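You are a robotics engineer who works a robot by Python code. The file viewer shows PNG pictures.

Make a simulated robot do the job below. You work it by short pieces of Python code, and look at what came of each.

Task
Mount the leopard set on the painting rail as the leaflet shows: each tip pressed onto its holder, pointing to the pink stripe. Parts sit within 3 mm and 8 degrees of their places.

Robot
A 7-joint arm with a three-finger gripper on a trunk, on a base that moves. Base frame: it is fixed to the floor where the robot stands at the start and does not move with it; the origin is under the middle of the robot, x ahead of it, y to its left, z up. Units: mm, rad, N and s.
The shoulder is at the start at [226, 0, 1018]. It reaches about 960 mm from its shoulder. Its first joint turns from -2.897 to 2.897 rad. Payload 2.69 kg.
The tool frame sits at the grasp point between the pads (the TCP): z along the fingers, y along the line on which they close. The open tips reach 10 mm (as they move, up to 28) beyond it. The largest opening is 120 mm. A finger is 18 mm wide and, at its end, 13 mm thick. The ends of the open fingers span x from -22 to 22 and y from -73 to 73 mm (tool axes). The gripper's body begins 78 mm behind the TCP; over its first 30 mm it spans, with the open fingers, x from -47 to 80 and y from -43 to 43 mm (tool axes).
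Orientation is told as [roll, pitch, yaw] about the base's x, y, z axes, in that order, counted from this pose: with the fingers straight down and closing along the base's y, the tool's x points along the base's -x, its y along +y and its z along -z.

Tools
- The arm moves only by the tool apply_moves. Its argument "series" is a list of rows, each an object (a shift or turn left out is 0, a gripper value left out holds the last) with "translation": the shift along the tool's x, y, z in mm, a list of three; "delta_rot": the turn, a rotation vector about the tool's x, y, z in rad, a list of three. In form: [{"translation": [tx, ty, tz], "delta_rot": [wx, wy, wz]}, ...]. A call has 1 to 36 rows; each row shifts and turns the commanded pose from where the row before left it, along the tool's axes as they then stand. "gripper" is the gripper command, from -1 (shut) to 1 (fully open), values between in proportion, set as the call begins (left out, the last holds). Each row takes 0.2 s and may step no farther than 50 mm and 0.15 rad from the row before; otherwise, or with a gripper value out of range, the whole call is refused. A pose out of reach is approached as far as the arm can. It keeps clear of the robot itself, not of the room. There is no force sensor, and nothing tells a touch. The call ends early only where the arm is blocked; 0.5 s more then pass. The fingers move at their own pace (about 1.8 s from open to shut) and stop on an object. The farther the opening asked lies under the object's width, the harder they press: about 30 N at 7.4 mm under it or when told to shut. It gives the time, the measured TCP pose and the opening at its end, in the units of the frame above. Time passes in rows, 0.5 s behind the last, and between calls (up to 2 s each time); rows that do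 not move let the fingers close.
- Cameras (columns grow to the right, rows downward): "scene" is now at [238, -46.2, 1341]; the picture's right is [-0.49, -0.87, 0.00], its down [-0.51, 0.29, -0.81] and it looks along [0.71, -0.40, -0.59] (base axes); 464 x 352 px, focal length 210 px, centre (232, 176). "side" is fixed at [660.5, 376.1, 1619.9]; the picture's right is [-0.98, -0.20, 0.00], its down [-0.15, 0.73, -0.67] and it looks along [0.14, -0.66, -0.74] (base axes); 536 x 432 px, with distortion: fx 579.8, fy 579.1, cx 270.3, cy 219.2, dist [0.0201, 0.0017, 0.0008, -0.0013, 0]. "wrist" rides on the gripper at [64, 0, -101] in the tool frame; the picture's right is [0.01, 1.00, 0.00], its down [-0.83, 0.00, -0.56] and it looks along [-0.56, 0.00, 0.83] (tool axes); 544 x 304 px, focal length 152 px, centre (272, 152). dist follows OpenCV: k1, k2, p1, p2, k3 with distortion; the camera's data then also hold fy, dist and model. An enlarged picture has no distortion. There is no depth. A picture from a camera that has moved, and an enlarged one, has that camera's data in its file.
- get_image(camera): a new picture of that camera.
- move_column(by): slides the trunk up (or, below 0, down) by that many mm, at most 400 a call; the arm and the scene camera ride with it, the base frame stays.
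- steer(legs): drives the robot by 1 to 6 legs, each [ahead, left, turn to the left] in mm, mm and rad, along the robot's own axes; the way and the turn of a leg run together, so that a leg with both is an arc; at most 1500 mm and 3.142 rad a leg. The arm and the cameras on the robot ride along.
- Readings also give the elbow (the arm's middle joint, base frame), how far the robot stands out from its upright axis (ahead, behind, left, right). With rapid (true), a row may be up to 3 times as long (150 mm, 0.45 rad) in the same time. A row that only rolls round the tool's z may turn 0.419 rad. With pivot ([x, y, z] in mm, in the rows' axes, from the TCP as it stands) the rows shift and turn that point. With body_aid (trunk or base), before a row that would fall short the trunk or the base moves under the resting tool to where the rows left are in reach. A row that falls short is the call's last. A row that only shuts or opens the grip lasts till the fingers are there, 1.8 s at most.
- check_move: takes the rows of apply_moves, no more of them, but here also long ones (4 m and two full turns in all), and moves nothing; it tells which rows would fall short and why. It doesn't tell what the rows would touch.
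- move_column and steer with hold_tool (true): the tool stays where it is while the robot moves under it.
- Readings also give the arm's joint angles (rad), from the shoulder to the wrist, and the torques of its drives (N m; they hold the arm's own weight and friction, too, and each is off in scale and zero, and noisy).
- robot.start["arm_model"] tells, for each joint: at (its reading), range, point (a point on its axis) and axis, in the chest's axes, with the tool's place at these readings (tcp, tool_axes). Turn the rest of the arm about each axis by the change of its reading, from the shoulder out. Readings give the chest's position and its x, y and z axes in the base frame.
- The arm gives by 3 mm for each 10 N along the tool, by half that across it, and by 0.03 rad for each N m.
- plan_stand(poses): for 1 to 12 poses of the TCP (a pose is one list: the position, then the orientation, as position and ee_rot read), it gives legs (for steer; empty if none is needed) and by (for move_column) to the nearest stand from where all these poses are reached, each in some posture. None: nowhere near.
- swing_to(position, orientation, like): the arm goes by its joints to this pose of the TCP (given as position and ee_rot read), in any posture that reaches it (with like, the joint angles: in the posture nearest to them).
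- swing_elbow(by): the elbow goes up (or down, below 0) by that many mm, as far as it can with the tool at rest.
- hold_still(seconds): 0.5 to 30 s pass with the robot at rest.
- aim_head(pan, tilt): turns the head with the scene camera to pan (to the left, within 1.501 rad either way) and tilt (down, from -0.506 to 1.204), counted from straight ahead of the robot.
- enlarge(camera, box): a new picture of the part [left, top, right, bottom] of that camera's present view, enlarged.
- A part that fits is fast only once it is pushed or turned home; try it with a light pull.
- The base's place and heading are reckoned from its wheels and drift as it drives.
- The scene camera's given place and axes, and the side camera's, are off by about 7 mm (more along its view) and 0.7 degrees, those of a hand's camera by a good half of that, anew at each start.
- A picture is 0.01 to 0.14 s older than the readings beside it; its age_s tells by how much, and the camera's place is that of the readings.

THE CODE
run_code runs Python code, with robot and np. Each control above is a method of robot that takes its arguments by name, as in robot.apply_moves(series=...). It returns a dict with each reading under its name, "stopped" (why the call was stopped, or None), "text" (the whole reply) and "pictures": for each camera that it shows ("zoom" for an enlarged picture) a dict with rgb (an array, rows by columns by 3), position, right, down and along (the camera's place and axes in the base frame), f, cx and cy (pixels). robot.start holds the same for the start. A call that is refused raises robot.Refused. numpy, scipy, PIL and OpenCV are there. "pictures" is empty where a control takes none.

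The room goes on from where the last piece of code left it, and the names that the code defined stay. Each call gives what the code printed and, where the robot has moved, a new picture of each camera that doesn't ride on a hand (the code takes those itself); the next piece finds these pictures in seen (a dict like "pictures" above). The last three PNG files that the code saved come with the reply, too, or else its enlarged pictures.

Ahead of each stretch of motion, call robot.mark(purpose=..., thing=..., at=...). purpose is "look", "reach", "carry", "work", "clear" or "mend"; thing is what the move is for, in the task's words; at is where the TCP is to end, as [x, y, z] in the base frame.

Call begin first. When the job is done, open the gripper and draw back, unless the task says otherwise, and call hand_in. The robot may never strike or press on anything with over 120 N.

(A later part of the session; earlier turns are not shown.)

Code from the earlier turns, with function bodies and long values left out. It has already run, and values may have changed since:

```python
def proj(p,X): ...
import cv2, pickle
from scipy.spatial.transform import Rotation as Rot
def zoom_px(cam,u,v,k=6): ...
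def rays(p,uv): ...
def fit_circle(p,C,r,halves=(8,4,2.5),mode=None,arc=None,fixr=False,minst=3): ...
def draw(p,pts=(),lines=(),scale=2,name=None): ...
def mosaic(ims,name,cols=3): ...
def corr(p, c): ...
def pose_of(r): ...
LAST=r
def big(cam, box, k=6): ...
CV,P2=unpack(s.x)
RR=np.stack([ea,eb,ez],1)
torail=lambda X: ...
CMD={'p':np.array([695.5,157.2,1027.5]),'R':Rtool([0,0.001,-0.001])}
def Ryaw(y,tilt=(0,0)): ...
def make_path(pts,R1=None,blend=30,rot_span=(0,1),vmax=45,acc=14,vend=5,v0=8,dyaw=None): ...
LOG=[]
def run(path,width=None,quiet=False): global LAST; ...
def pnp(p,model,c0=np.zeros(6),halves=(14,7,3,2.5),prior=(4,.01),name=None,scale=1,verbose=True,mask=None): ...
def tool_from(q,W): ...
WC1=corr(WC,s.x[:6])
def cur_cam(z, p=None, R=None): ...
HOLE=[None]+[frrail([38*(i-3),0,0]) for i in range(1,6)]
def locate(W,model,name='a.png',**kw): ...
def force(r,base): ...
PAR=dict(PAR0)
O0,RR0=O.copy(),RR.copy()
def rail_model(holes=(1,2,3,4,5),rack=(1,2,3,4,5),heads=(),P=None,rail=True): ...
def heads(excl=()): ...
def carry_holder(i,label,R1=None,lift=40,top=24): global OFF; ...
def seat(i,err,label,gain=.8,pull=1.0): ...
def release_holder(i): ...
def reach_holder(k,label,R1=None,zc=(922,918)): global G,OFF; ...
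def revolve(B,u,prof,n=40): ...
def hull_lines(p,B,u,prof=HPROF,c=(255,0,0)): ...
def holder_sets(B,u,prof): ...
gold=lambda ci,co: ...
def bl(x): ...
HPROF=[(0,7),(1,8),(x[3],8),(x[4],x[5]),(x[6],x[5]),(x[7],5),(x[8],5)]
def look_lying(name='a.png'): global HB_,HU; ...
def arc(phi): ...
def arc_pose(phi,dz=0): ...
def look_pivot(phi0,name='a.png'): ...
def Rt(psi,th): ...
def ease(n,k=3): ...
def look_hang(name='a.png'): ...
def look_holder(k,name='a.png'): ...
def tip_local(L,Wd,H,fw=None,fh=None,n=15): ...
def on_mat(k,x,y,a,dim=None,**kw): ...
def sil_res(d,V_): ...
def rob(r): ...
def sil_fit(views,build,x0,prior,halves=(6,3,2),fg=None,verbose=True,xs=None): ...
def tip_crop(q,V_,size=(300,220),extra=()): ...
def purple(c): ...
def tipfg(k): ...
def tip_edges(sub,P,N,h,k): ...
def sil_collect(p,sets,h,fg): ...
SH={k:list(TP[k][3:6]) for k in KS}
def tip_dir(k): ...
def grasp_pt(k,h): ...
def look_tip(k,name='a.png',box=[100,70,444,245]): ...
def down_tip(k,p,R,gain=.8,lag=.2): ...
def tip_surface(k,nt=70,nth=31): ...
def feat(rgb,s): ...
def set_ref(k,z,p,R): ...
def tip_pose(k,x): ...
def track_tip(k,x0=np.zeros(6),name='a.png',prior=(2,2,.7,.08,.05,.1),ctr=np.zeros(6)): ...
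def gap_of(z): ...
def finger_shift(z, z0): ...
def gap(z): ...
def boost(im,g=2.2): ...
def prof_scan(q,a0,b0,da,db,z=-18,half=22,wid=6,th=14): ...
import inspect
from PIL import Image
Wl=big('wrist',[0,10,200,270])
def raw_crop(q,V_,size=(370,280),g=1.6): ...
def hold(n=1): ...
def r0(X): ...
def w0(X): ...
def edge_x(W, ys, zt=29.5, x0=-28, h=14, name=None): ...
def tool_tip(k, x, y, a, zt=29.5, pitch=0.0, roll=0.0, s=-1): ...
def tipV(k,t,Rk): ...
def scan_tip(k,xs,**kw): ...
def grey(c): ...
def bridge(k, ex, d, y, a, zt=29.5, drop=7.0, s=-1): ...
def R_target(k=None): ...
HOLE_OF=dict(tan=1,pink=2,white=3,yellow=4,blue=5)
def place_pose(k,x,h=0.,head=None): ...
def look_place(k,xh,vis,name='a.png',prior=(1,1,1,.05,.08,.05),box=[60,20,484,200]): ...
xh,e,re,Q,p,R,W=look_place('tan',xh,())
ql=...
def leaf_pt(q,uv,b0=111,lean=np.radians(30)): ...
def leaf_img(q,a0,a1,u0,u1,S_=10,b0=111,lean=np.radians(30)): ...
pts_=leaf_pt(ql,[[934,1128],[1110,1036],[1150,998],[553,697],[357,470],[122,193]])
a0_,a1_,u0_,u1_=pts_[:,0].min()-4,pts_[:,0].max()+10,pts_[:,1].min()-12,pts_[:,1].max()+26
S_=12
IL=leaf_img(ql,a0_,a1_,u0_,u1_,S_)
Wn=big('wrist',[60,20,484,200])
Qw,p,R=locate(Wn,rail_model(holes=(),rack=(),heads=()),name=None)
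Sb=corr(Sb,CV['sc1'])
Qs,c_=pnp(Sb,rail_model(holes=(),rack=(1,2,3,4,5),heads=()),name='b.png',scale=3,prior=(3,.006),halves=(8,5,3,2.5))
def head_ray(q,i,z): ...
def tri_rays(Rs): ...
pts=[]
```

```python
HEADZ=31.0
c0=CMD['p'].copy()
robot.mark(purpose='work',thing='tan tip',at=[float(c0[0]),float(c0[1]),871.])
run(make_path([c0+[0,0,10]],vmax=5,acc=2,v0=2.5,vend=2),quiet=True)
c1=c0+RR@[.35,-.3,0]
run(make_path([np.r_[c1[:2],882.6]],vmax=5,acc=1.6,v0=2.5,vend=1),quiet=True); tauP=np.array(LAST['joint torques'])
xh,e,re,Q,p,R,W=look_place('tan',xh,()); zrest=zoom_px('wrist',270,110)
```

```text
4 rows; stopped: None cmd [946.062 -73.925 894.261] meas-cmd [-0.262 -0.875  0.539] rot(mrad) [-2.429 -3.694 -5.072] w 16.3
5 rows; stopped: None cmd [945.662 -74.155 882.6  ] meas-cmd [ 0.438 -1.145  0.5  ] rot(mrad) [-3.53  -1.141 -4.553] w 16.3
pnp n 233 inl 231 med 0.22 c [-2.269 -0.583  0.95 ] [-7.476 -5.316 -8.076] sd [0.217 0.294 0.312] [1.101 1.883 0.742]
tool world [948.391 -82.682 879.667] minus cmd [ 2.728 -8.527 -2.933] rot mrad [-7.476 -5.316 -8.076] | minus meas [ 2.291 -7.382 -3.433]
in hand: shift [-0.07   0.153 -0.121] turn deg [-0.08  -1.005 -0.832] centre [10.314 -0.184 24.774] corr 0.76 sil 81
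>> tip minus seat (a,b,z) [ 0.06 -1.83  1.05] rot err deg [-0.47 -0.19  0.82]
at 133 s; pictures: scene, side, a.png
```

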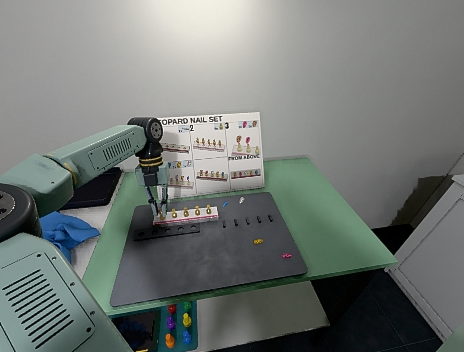

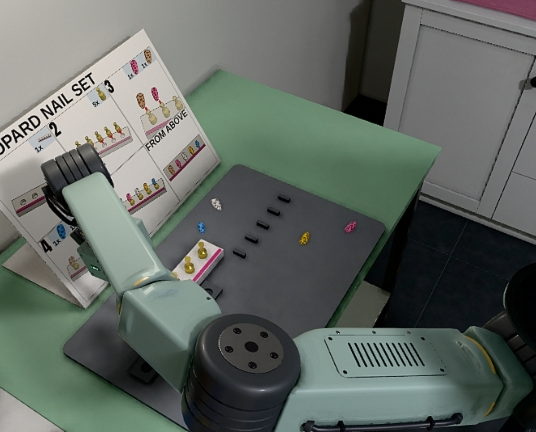

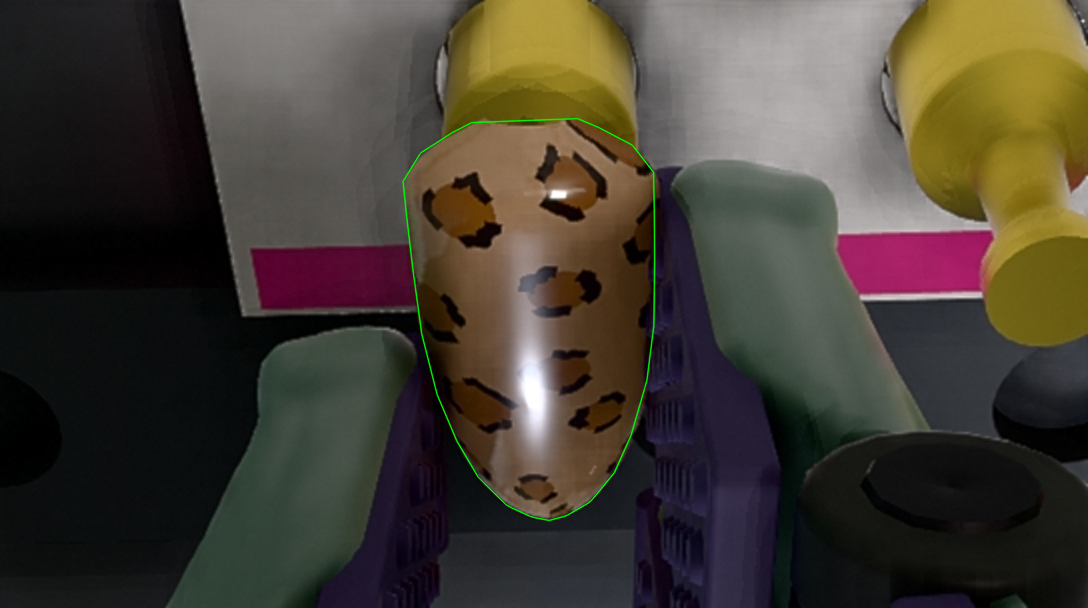

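```python
c1=CMD['p']+RR@[-.2,1.2,0]
run(make_path([np.r_[c1[:2],882.],np.r_[c1[:2],879.4]],blend=.5,vmax=1.3,acc=.5,v0=.9,vend=.8),quiet=True)
print('F',force(LAST,tauP)); xh,e,re,Q,p,R,W=look_place('tan',xh,(),name=None); zlight=zoom_px('wrist',270,110)
if abs(e[0])<1.3 and abs(e[1]+.5)<1.4:
    c2=np.r_[c1[:2],869.5]-RR@[0,.6,0]
    run(hold(1)+make_path([c2],vmax=2.5,acc=1,v0=1.2,vend=1)+[(c2,CMD['R'].copy())]*3,width=7.5)
    print('F',force(LAST,tauP)); xh,e,re,Q,p,R,W=look_place('tan',xh,()); zpress=zoom_px('wrist',270,110)
```

```text
4 rows; stopped: None cmd [946.861 -74.366 879.4  ] meas-cmd [ 0.839 -1.834  2.5  ] rot(mrad) [-2.429 -3.694 -5.072] w 16.3
F [-0.18  -0.285 -4.025]
pnp n 229 inl 228 med 0.25 c [-1.691 -0.434  1.638] [-8.482 -7.606 -7.505] sd [0.215 0.302 0.327] [1.116 1.944 0.786]
tool world [950.335 -82.874 876.935] minus cmd [ 3.475 -8.508 -2.465] rot mrad [-8.482 -7.606 -7.505] | minus meas [ 2.635 -6.674 -4.965]
in hand: shift [-0.141  0.15   0.031] turn deg [-0.093 -1.07  -0.891] centre [10.243 -0.187 24.926] corr 0.75 sil 81
>> tip minus seat (a,b,z) [-0.41  0.03 -1.8 ] rot err deg [-0.39 -0.2   0.92]
10 rows; stopped: None cmd [946.295 -74.166 869.5  ] meas-cmd [ 0.405 -2.634 11.2  ] rot(mrad) [ -2.327 -14.418  -4.09 ] w 16.0
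  q [-0.539, 1.897, 1.728, 1.401, 1.105, 1.703, -0.463] tau [0.59, 11.18, -1.58, 1.37, -0.18, -1.25, 0.04] chest [319.9, -0.1, 1018.1]
F [ -1.822  -2.461 -26.082]
pnp n 34 inl 33 med 0.05 c [ 0.24   0.261 -0.034] [ 0.53   0.754 -4.096] sd [1.837 1.292 2.361] [5.761 5.561 2.11 ]
tool world [950.908 -81.522 866.346] minus cmd [ 4.613 -7.356 -3.154] rot mrad [ 0.53   0.754 -4.096] | minus meas [  4.208  -4.722 -14.354]
in hand: shift [-0.184  0.17  -0.139] turn deg [-0.335 -1.472 -1.961] centre [10.2   -0.167 24.757] corr 0.74 sil 82
>> tip minus seat (a,b,z) [ -2.02  -0.17 -12.25] rot err deg [-1.42  0.19  2.21]
at 136 s; pictures: scene, side, a.png
```

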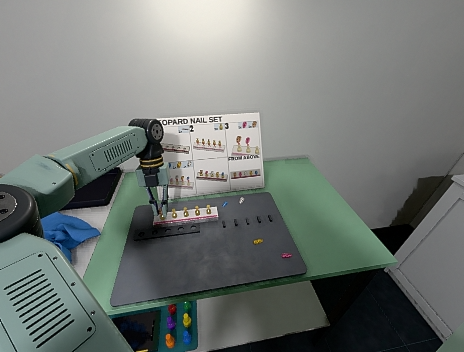

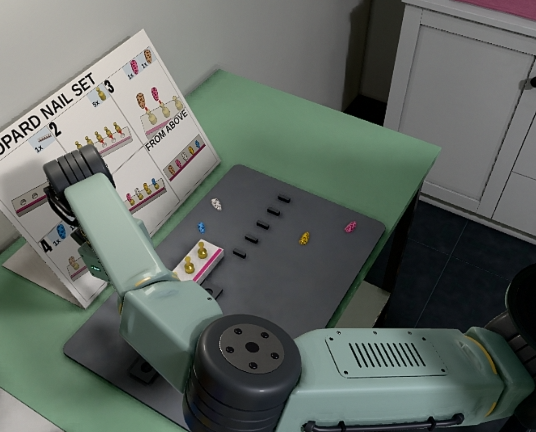

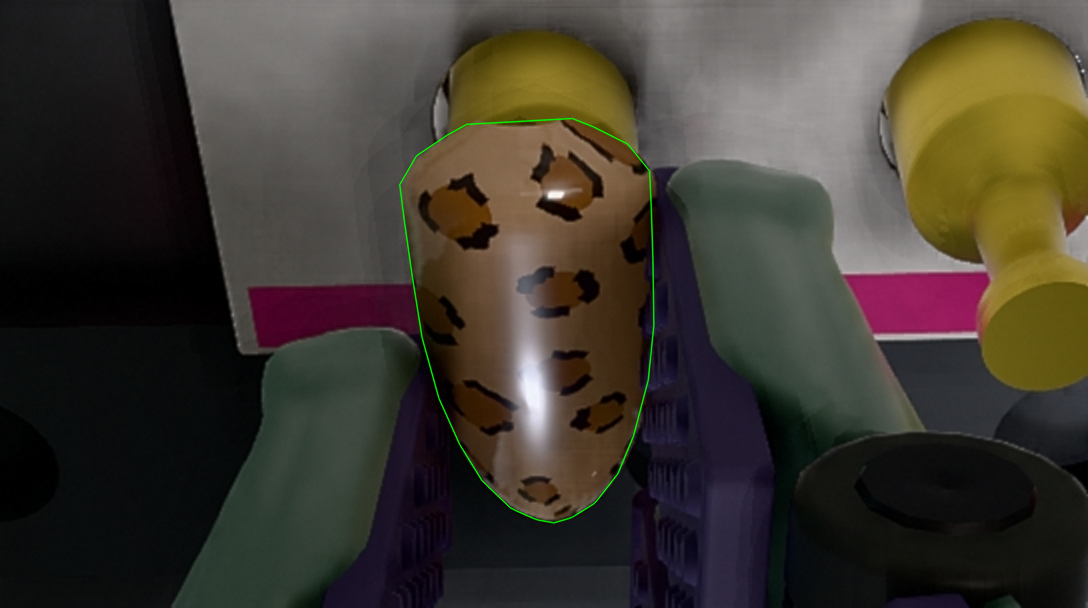

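```python
MOFF=np.array([3,-6.9,-4.])
def look_place(k,xh,vis=(),name='a.png',prior=(1,1,1,.05,.08,.05),box=[60,20,484,200]):
    W=big('wrist',box); pm,Rm=pose_of(LAST)
    q,c=pnp(cur_cam(W,pm+MOFF,Rm),rail_model(holes=(),rack=(),heads=[HOLE[i]+[0,0,HEADZ] for i in vis]),prior=(3,.006)); p,R=tool_from(q,WC1)
    print('tool',p.round(2),'minus cmd',(p-CMD['p']).round(2),'minus meas',(p-pm).round(2))
    xh,zh=track_tip(k,xh,name=name,prior=prior,ctr=xh); t,Rk=tip_pose(k,xh); i=HOLE_OF[k]
    e=torail(p+R@t)-[38*(i-3),0,HEADZ]; re=RR.T@Rot.from_matrix(R@Rk@R_target().T).as_rotvec()
    print('>> tip minus seat (a,b,z)',e.round(2),'rot err deg',np.degrees(re).round(2)); return xh,e,re,q,p,R,W
xh,e,re,Q,p,R,W=look_place('tan',xh,name=None)
run(make_path([np.r_[c1[:2],881.8]],vmax=3,acc=1,v0=2,vend=.8))
print('F',force(LAST,tauP)); xh,e,re,Q,p,R,W=look_place('tan',xh,name=None); zpull=zoom_px('wrist',270,110)
mosaic([cv2.resize(boost(zz['rgb'][30:190,190:360],1.4),None,fx=2.9,fy=2.9,interpolation=cv2.INTER_CUBIC) for zz in (zlight,zpress,zpull)],'a.png',3)
```

```text
pnp n 231 inl 230 med 0.21 c [-0.514  0.287  0.767] [-5.949 -4.458 -2.965] sd [0.204 0.282 0.298] [1.05  1.801 0.724]
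tool [949.65 -83.66 876.91] minus cmd [ 3.36 -9.5   7.41] minus meas [ 2.95 -6.86 -3.79]
in hand: shift [-0.193  0.17  -0.119] turn deg [-0.328 -1.477 -1.964] centre [10.191 -0.167 24.776] corr 0.74 sil 81
>> tip minus seat (a,b,z) [ 0.48 -0.08 -1.63] rot err deg [-0.2   0.07  2.04]
6 rows; stopped: None cmd [946.861 -74.366 881.8  ] meas-cmd [ 0.139 -1.234  0.2  ] rot(mrad) [-0.819 -2.164 -5.33 ] w 16.0
  q [-0.539, 1.901, 1.726, 1.393, 1.096, 1.714, -0.457] tau [-0.18, 24.13, -8.01, -2.57, -0.25, 0.59, 0.02] chest [321.7, 0.6, 1017.4]
F [-0.23   0.201  0.571]
pnp n 231 inl 230 med 0.23 c [-0.163 -0.191  1.262] [-7.826 -4.865 -1.924] sd [0.213 0.296 0.317] [1.094 1.887 0.761]
tool [950.3  -83.17 878.61] minus cmd [ 3.44 -8.81 -3.19] minus meas [ 3.3  -7.57 -3.39]
in hand: shift [-0.152  0.207 -0.192] turn deg [-0.371 -1.424 -1.922] centre [10.232 -0.13  24.703] corr 0.76 sil 79
>> tip minus seat (a,b,z) [-0.05  0.12  0.09] rot err deg [-0.79 -0.21  1.99]
at 138 s; pictures: scene, side, a.png
```

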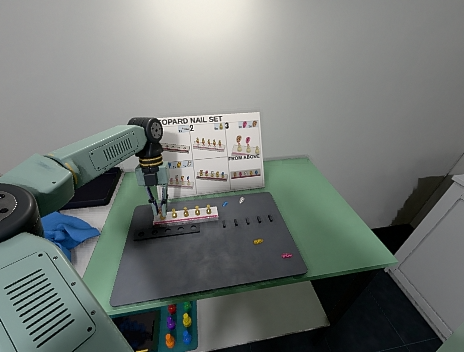

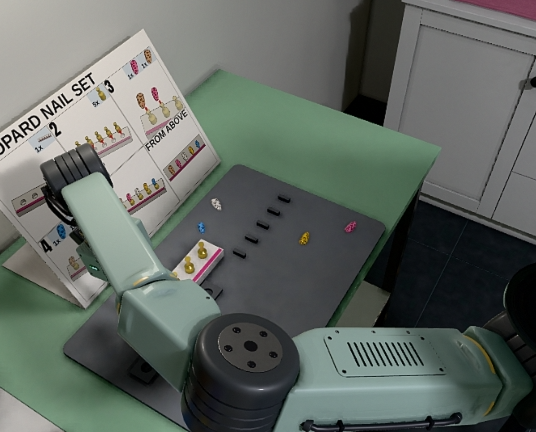

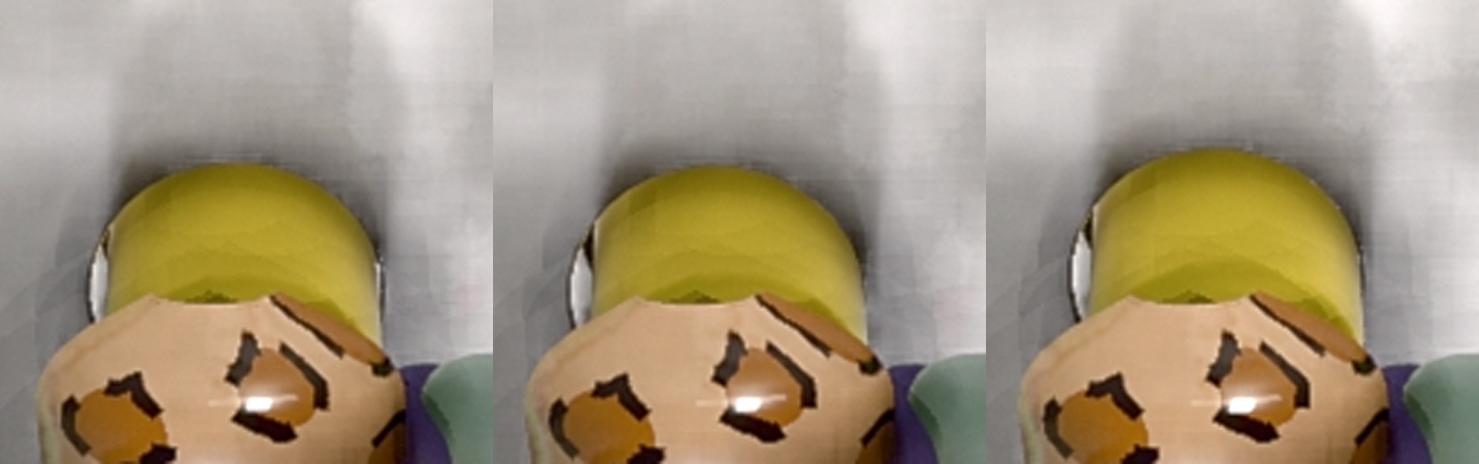

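```python
# --- real tip by two cameras
Sb=corr(big('scene',[150,185,230,245]),CV['sc1']); Qs,c_=pnp(Sb,rail_model(holes=(),rack=(1,2,3,4,5),heads=()),prior=(3,.006),halves=(8,5,3,2.5))
t,Rk=tip_pose('tan',xh); Cw=p+R@t; Rw_=R@Rk; ray_=(Cw-Q['position']); ray_/=np.linalg.norm(ray_)
ims=[]
for dz in (0,1.7):
    C_=Cw+ray_*dz/ray_[2]; ims.append(boost(tip_crop(Qs,tipV('tan',C_,Rw_),size=(500,600)),1.5))
mosaic(ims,'a.png',2)
# --- leaflet overlay
A_=np.array([6.65,1.17]);B_=np.array([1.75,-4.94]);Z_=np.array([0,-4.61])
def dproj(X,o,s=1): X=np.asarray(X); return o+s*(X[...,0:1]*A_+X[...,1:2]*B_+X[...,2:3]*Z_)
im=np.ascontiguousarray(cv2.resize(boost(IL,1.2)[150:650,150:900],None,fx=2,fy=2,interpolation=cv2.INTER_CUBIC))
def pl(uv,c): cv2.polylines(im,[np.round(((uv-[150,150])*2)*16).astype(np.int32)],True,c,1,cv2.LINE_AA,4)
for o,s,k in ((np.array([283.5,465.5]),1,'tan'),(np.array([535,509.6]),.992,'pink'),(np.array([784,553.5]),.985,None)):
    pl(dproj(revolve([0,0,0],[0,0,1],[(0,8.57)])[0],o,s),(0,0,255))
    for c in revolve([0,0,31-HPROF[-1][0]],[0,0,1],HPROF[2:3]+HPROF[-1:]): pl(dproj(c,o,s),(0,0,255))
    if k:
        V_=tip_local(*SH[k]); V_=np.stack([V_[:,1],-V_[:,0],V_[:,2]+31],1); uv=dproj(V_,o,s); pl(uv[cv2.convexHull(uv.astype(np.float32),returnPoints=False)[:,0]],(0,255,0))
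Image.fromarray(im).save('c.png')
```

```text
pnp n 425 inl 425 med 0.08 c [1.042 3.04  0.754] [-3.57   2.2   -6.174] sd [0.836 1.218 0.898] [1.323 1.614 1.146]
at 138 s; pictures: a.png, c.png
```

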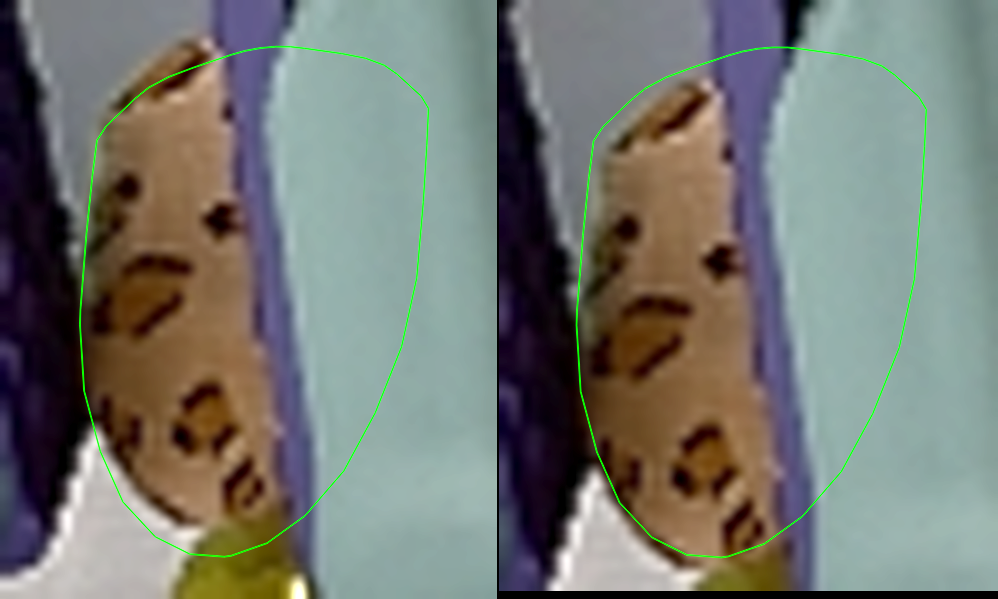

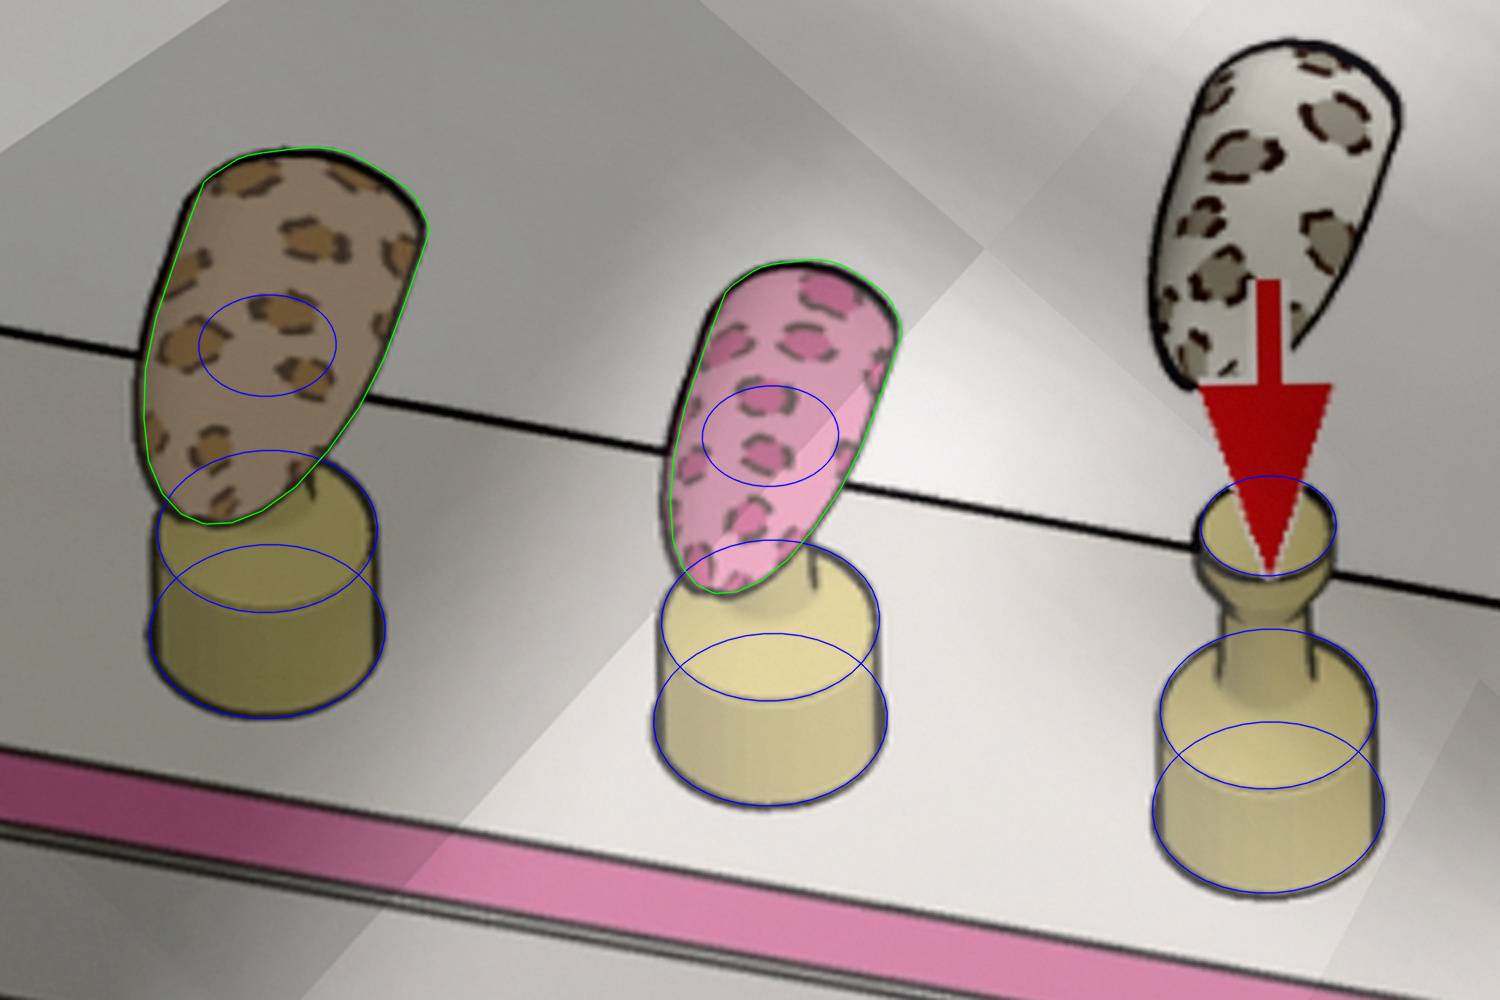

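```python
def turn_about_tip(k,xh,rv,p=None,Rc=None):
    # commanded pose turned by rv (base axes) about the held tip's centre
    p=CMD['p'] if p is None else p; Rc=CMD['R'] if Rc is None else Rc; t,_=tip_pose(k,xh); Rn=Rot.from_rotvec(rv).as_matrix()@Rc
    return p+Rc@t-Rn@t,Rn
pn,Rn=turn_about_tip('tan',xh,[0,0,-np.radians(2)])
robot.mark(purpose='work',thing='tan tip',at=[float(pn[0]),float(pn[1]),878.])
run(make_path([pn+[0,0,22]],Rn,vmax=9,acc=3,v0=3,vend=3),quiet=True)
run(make_path([pn+[0,0,1.8]-RR@[0,.3,0]],vmax=8,acc=2.5,v0=3,vend=1),quiet=True); tauP=np.array(LAST['joint torques'])
xh,e,re,Q,p,R,W=look_place('tan',xh); zA_=zoom_px('wrist',270,110); print('true',e+[0,.8,1.05])
```

```text
5 rows; stopped: None cmd [946.907 -74.255 903.8  ] meas-cmd [-0.007 -1.945  0.6  ] rot(mrad) [1.406 3.407 2.576] w 16.0
6 rows; stopped: None cmd [946.624 -74.155 883.6  ] meas-cmd [ 0.876 -1.445 -1.2  ] rot(mrad) [1.406 3.407 2.576] w 16.0
pnp n 225 inl 225 med 0.23 c [ 0.275 -0.647  0.808] [-6.609 -5.715 -2.681] sd [0.21  0.307 0.312] [1.127 1.858 0.781]
tool [951.33 -83.46 878.51] minus cmd [ 4.71 -9.31 -5.09] minus meas [ 3.83 -7.86 -3.89]
in hand: shift [-0.151  0.211 -0.186] turn deg [-0.42  -1.407 -1.978] centre [10.233 -0.126 24.709] corr 0.76 sil 79
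>> tip minus seat (a,b,z) [-0.06  1.04 -0.04] rot err deg [-1.08 -0.12  0.47]
true [-0.064  1.844  1.012]
at 141 s; pictures: scene, side, a.png
```

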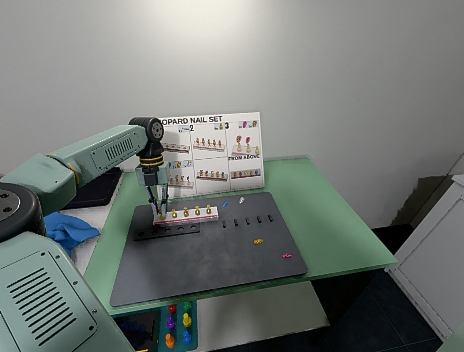

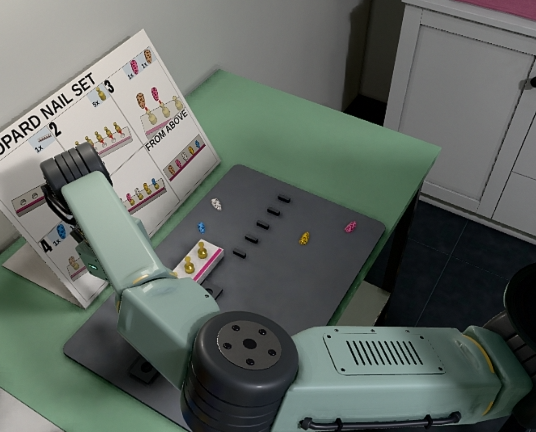

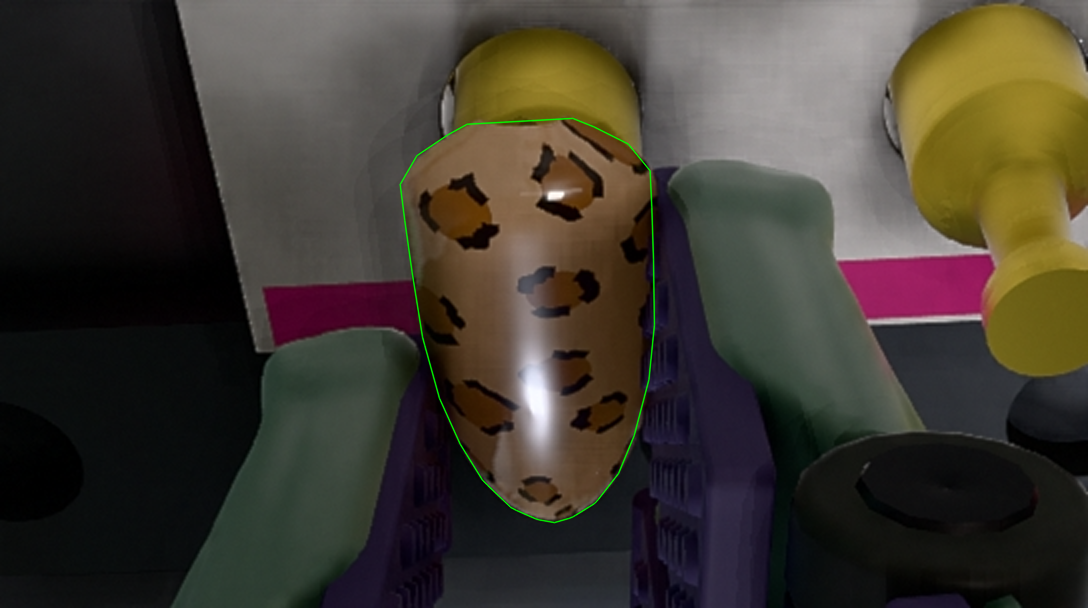

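```python
c1=CMD['p']+RR@[.2,-1.3,0]
run(make_path([c1+[0,0,-.1],c1+[0,0,-2.6]],blend=.4,vmax=1.2,acc=.5,v0=.9,vend=.7),quiet=True)
print('F',force(LAST,tauP)); xh,e,re,Q,p,R,W=look_place('tan',xh,name=None); zB_=zoom_px('wrist',270,110); print('true',e+[0,.8,1.05])
run(make_path([c1+[0,0,-6]],vmax=1.2,acc=.5,v0=.9,vend=.7),quiet=True)
print('F',force(LAST,tauP)); xh,e,re,Q,p,R,W=look_place('tan',xh,name=None); zC_=zoom_px('wrist',270,110); print('true',e+[0,.8,1.05])
mosaic([cv2.resize(boost(zz['rgb'][30:190,190:360],1.4),None,fx=2.9,fy=2.9,interpolation=cv2.INTER_CUBIC) for zz in (zA_,zB_,zC_)],'a.png',3)
```

```text
4 rows; stopped: None cmd [945.332 -73.911 881.   ] meas-cmd [ 1.168 -1.589 -0.9  ] rot(mrad) [1.406 3.407 2.576] w 16.0
F [-0.009  0.207 -0.658]
pnp n 229 inl 227 med 0.24 c [-0.447 -0.597  1.959] [-6.84  -5.212 -2.665] sd [0.21  0.292 0.303] [1.072 1.857 0.752]
tool [949.57 -83.34 877.39] minus cmd [ 4.24 -9.42 -3.61] minus meas [ 3.07 -7.84 -2.71]
in hand: shift [-0.086  0.213 -0.318] turn deg [-0.419 -1.348 -1.986] centre [10.298 -0.124 24.577] corr 0.76 sil 79
>> tip minus seat (a,b,z) [ 0.42 -0.58 -1.04] rot err deg [-1.05 -0.14  0.48]
true [0.415 0.223 0.006]
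4 rows; stopped: None cmd [945.332 -73.911 877.6  ] meas-cmd [ 0.968 -1.889  3.3  ] rot(mrad) [2.426 0.822 2.054] w 16.0
F [-0.138 -0.361 -6.22 ]
pnp n 228 inl 225 med 0.25 c [-0.275 -0.337  0.564] [-7.442 -6.135 -2.6  ] sd [0.207 0.297 0.302] [1.09  1.838 0.77 ]
tool [949.62 -83.43 876.7 ] minus cmd [ 4.29 -9.52 -0.9 ] minus meas [ 3.32 -7.63 -4.2 ]
in hand: shift [-0.088  0.217 -0.322] turn deg [-0.459 -1.352 -2.021] centre [10.296 -0.12  24.573] corr 0.75 sil 80
>> tip minus seat (a,b,z) [ 0.46 -0.42 -1.72] rot err deg [-0.87 -0.09  0.5 ]
true [ 0.455  0.383 -0.669]
at 143 s; pictures: scene, side, a.png
```

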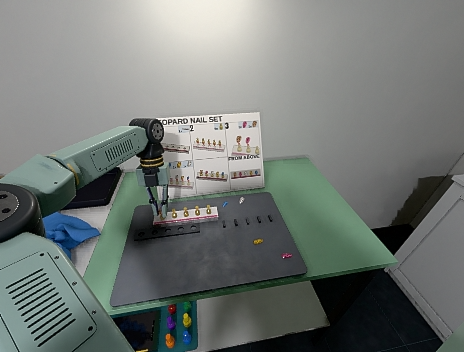

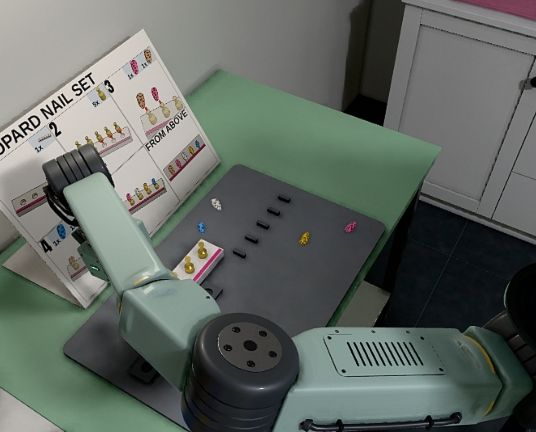

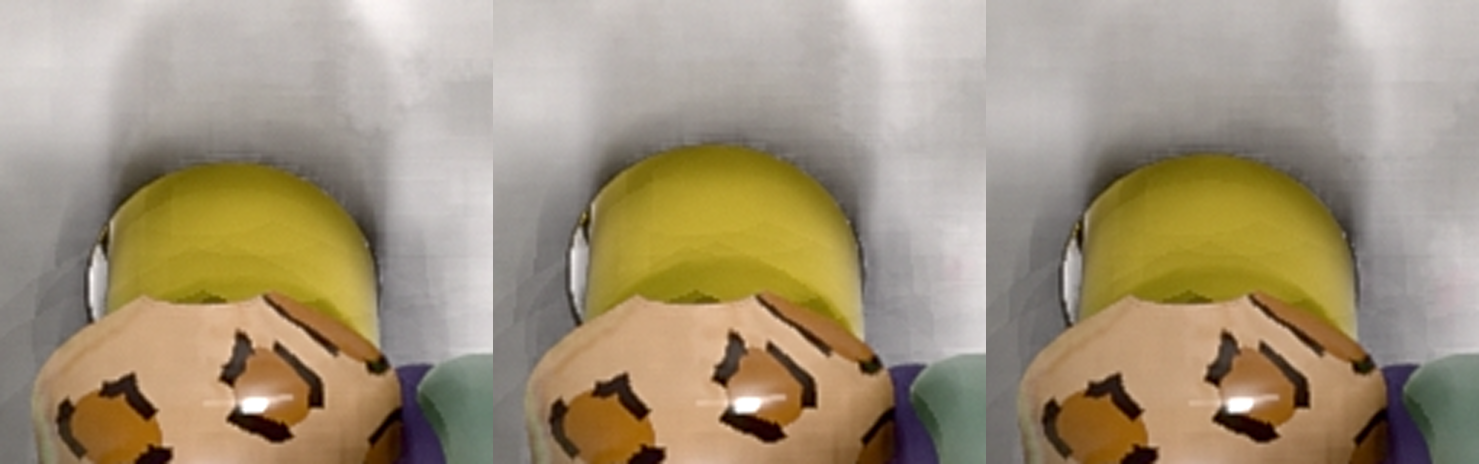

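```python
robot.mark(purpose='clear',thing='tan tip',at=[float(v) for v in CMD['p']])
run(hold(2),width=21.5)
xr,e,re,Q,p,R,W=look_place('tan',xh+[.7,0,-2.3,0,0,0],prior=(3,2,3,.05,.08,.08)); zD_=zoom_px('wrist',270,110); print('true',e+[0,.8,1.05])
def stereo_tip(k,views,x0=np.zeros(6),prior=(2,2,2,.1,.1,.1),name='c.png',halves=(6,3,2)):
    i=HOLE_OF[k]
    def build(x): return [tipV(k,HOLE[i]+[0,0,HEADZ]+RR@x[:3],Rot.from_rotvec(RR@x[3:]).as_matrix()@R_target())]
    x=sil_fit(views,build,np.zeros(6),prior,fg=k,halves=halves,xs=x0)
    print('>>',k,'off seat',x[:3].round(2),'deg',np.degrees(x[3:]).round(2))
    if name: mosaic([boost(tip_crop(q,build(x)[0],size=(480,560)),1.4) for q in views],name,3)
    return x
def scene_cam(box=[150,185,230,245]):
    Sb=corr(big('scene',box),CV['sc1']); return pnp(Sb,rail_model(holes=(),rack=(1,2,3,4,5),heads=()),prior=(3,.006),halves=(8,5,3,2.5))[0]
def same_cam(z,Q):
    q=dict(z)
    for k_ in('position','right','down','along'): q[k_]=Q[k_]
    return q
Qs=scene_cam(); xs_=stereo_tip('tan',[same_cam(zD_,Q),Qs])
```

```text
2 rows; stopped: None cmd [945.332 -73.911 877.6  ] meas-cmd [ 1.368 -2.589  1.1  ] rot(mrad) [2.426 0.822 2.054] w 21.5
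  q [-0.536, 1.894, 1.73, 1.398, 1.107, 1.714, -0.436] tau [-0.55, 23.86, -8.03, -1.92, -0.22, 0.45, -0.03] chest [321.8, 0.6, 1017.4]
pnp n 222 inl 222 med 0.22 c [-0.751  0.35  -0.385] [-7.28  -6.518 -2.859] sd [0.207 0.3   0.309] [1.102 1.895 0.789]
tool [949.58 -83.41 873.53] minus cmd [ 4.25 -9.5  -4.07] minus meas [ 2.88 -6.91 -5.17]
in hand: shift [-0.526  0.275 -5.728] turn deg [-0.116  0.055 -2.082] centre [ 9.858 -0.062 19.167] corr 0.75 sil 139
>> tip minus seat (a,b,z) [0.5  0.49 0.45] rot err deg [0.56 0.22 0.47]
true [0.495 1.294 1.498]
pnp n 414 inl 413 med 0.08 c [1.041 2.926 0.774] [-3.453  2.306 -6.021] sd [0.867 1.287 0.91 ] [1.393 1.65  1.221]
sil n [84, 18] med [0.28, 0.56] x [ 0.543  0.284  1.011 -0.035  0.004  0.009] sd [0.023 0.119 0.144 0.011 0.012 0.003]
>> tan off seat [0.54 0.28 1.01] deg [-1.98  0.25  0.52]
at 143 s; pictures: scene, side, a.png, c.png
```

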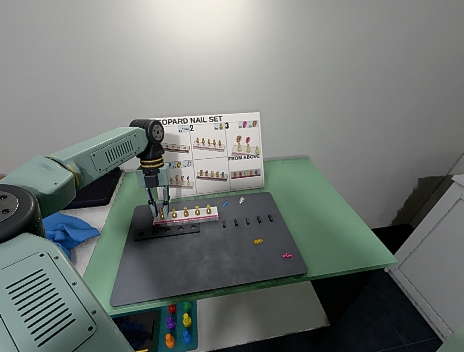

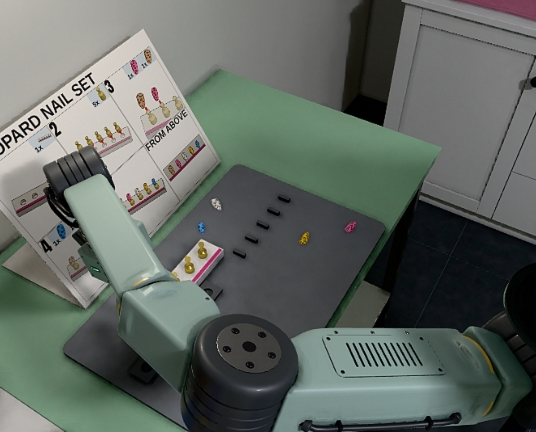

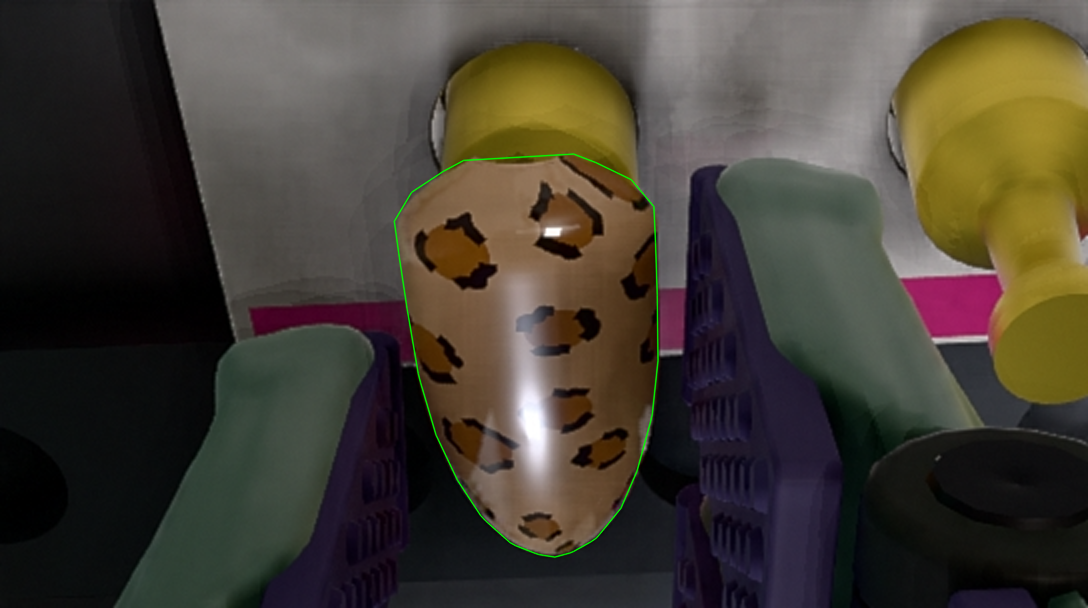

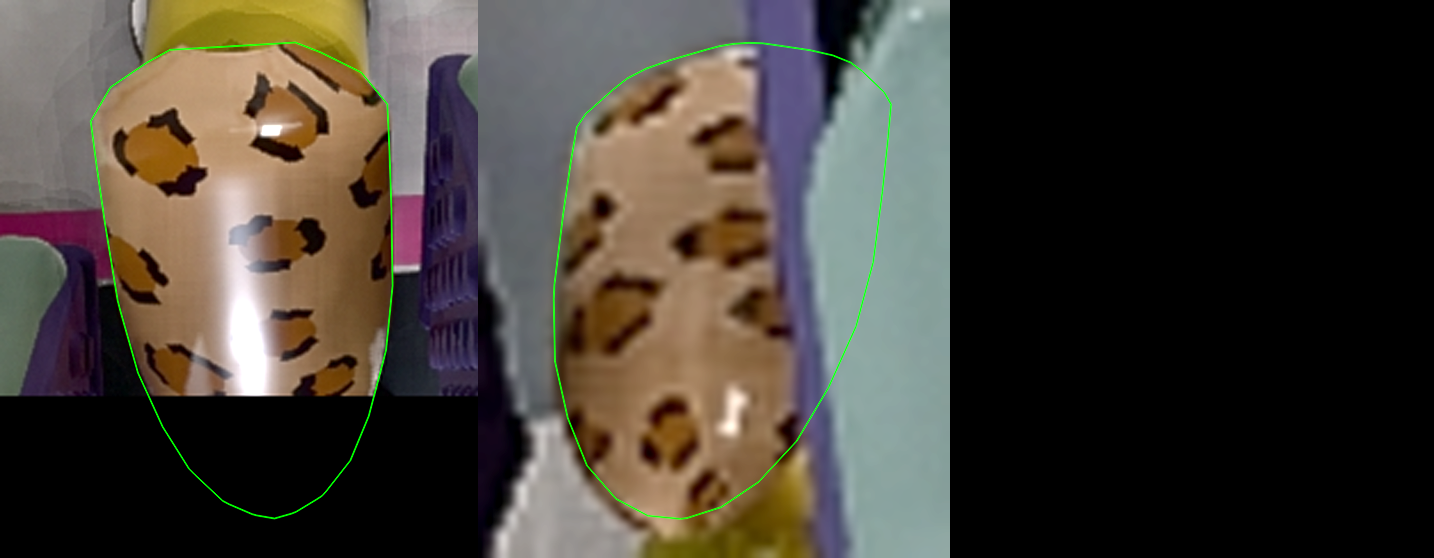

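```python
robot.mark(purpose='work',thing='tan tip',at=[float(v) for v in CMD['p']+CMD['R']@[0,4.2,0]])
P_rel=CMD['p'].copy(); QD=same_cam(zD_,Q); eD=e.copy()
run(make_path([CMD['p']+CMD['R']@[0,4.2,0]],vmax=1.5,acc=.6,v0=1.2,vend=.6),quiet=True)
xn,e,re,Q,p,R,W=look_place('tan',xr+[0,-2.5,0,0,0,0],prior=(2,3,1,.05,.08,.15)); zE_=zoom_px('wrist',270,110); QE=same_cam(zE_,Q); print('tip moved',e-eD)
def holder_view(q,i,zc=11,S_=22,half=14):
    # view straightened onto the vertical plane through the hole (a across, height up)
    A_,Z_=np.meshgrid(np.arange(-half,half,1/S_),np.arange(16,-16,-1/S_)); X=HOLE[i]+A_[...,None]*RR[:,0]+Z_[...,None]*np.array([0,0,1.]); uv=proj(q,X)
    im=boost(cv2.remap(q['rgb'],(uv[...,0]-.5).astype(np.float32),(uv[...,1]-.5).astype(np.float32),cv2.INTER_CUBIC),1.4); im=np.ascontiguousarray(im)
    for a in(-8,8): cv2.line(im,(int((a+half)*S_),0),(int((a+half)*S_),im.shape[0]),(255,0,0),1)
    return im
mosaic([holder_view(q,1) for q in (QD,QE)],'c.png',2)
```

```text
4 rows; stopped: None cmd [943.731 -77.794 877.632] meas-cmd [ 1.869 -2.406  0.068] rot(mrad) [2.426 0.822 2.054] w 21.5
pnp n 228 inl 227 med 0.24 c [-0.913  0.238  0.811] [-7.38  -6.995 -3.023] sd [0.198 0.301 0.281] [1.107 1.765 0.77 ]
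tool [948.36 -87.22 873.68] minus cmd [ 4.63 -9.42 -3.95] minus meas [ 2.76 -7.02 -4.02]
in hand: shift [-0.326 -2.151 -5.545] turn deg [-0.581 -0.055 -2.647] centre [10.058 -2.488 19.35 ] corr 0.74 sil 123
>> tip minus seat (a,b,z) [2.08 0.9  0.35] rot err deg [ 0.47 -0.07  1.12]
tip moved [ 1.582  0.404 -0.095]
at 144 s; pictures: scene, side, a.png, c.png
```

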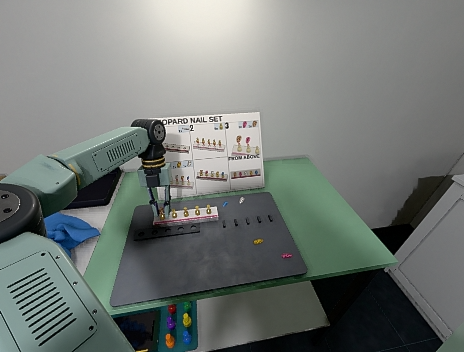

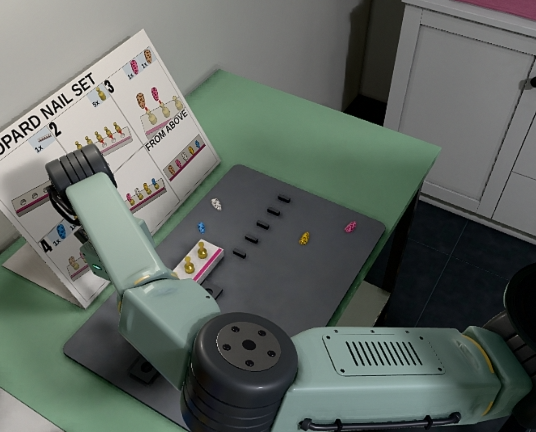

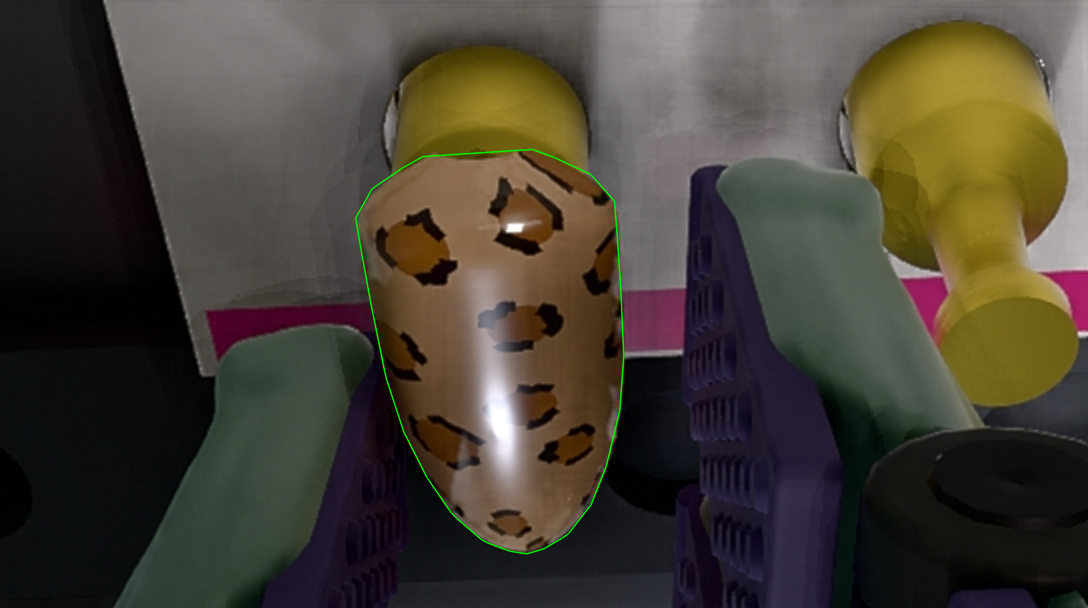

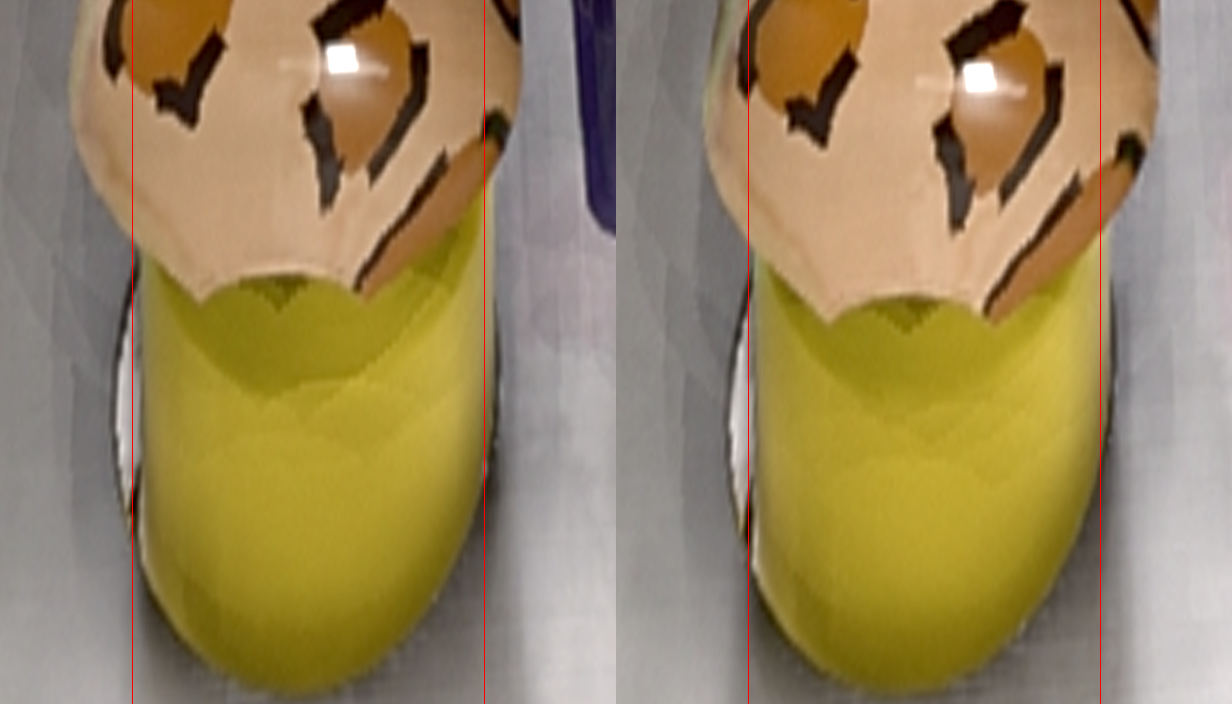

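```python
run(make_path([P_rel],vmax=2,acc=.8,v0=1.4,vend=.8),quiet=True)
xn2,e,re,Q,p,R,W=look_place('tan',xr+[0,.8,0,0,0,0],prior=(2,3,1,.05,.08,.15)); zF_=zoom_px('wrist',270,110); QF=same_cam(zF_,Q); print('tip vs before the touch',e-eD)
```

```text
4 rows; stopped: None cmd [945.332 -73.911 877.6  ] meas-cmd [ 0.668 -0.989 -0.7  ] rot(mrad) [2.426 0.822 2.054] w 21.5
pnp n 224 inl 221 med 0.25 c [-0.616 -0.384  1.194] [-7.873 -5.729 -2.349] sd [0.198 0.288 0.297] [1.077 1.814 0.756]
tool [948.93 -82.63 873.35] minus cmd [ 3.6  -8.72 -4.25] minus meas [ 2.93 -7.73 -3.55]
in hand: shift [ 0.417  2.148 -5.168] turn deg [ 0.258 -0.634 -2.909] centre [10.801  1.811 19.728] corr 0.77 sil 113
>> tip minus seat (a,b,z) [ 1.91  0.28 -0.49] rot err deg [-0.14  0.78  1.19]
tip vs before the touch [ 1.417 -0.211 -0.939]
at 145 s; pictures: scene, side, a.png
```

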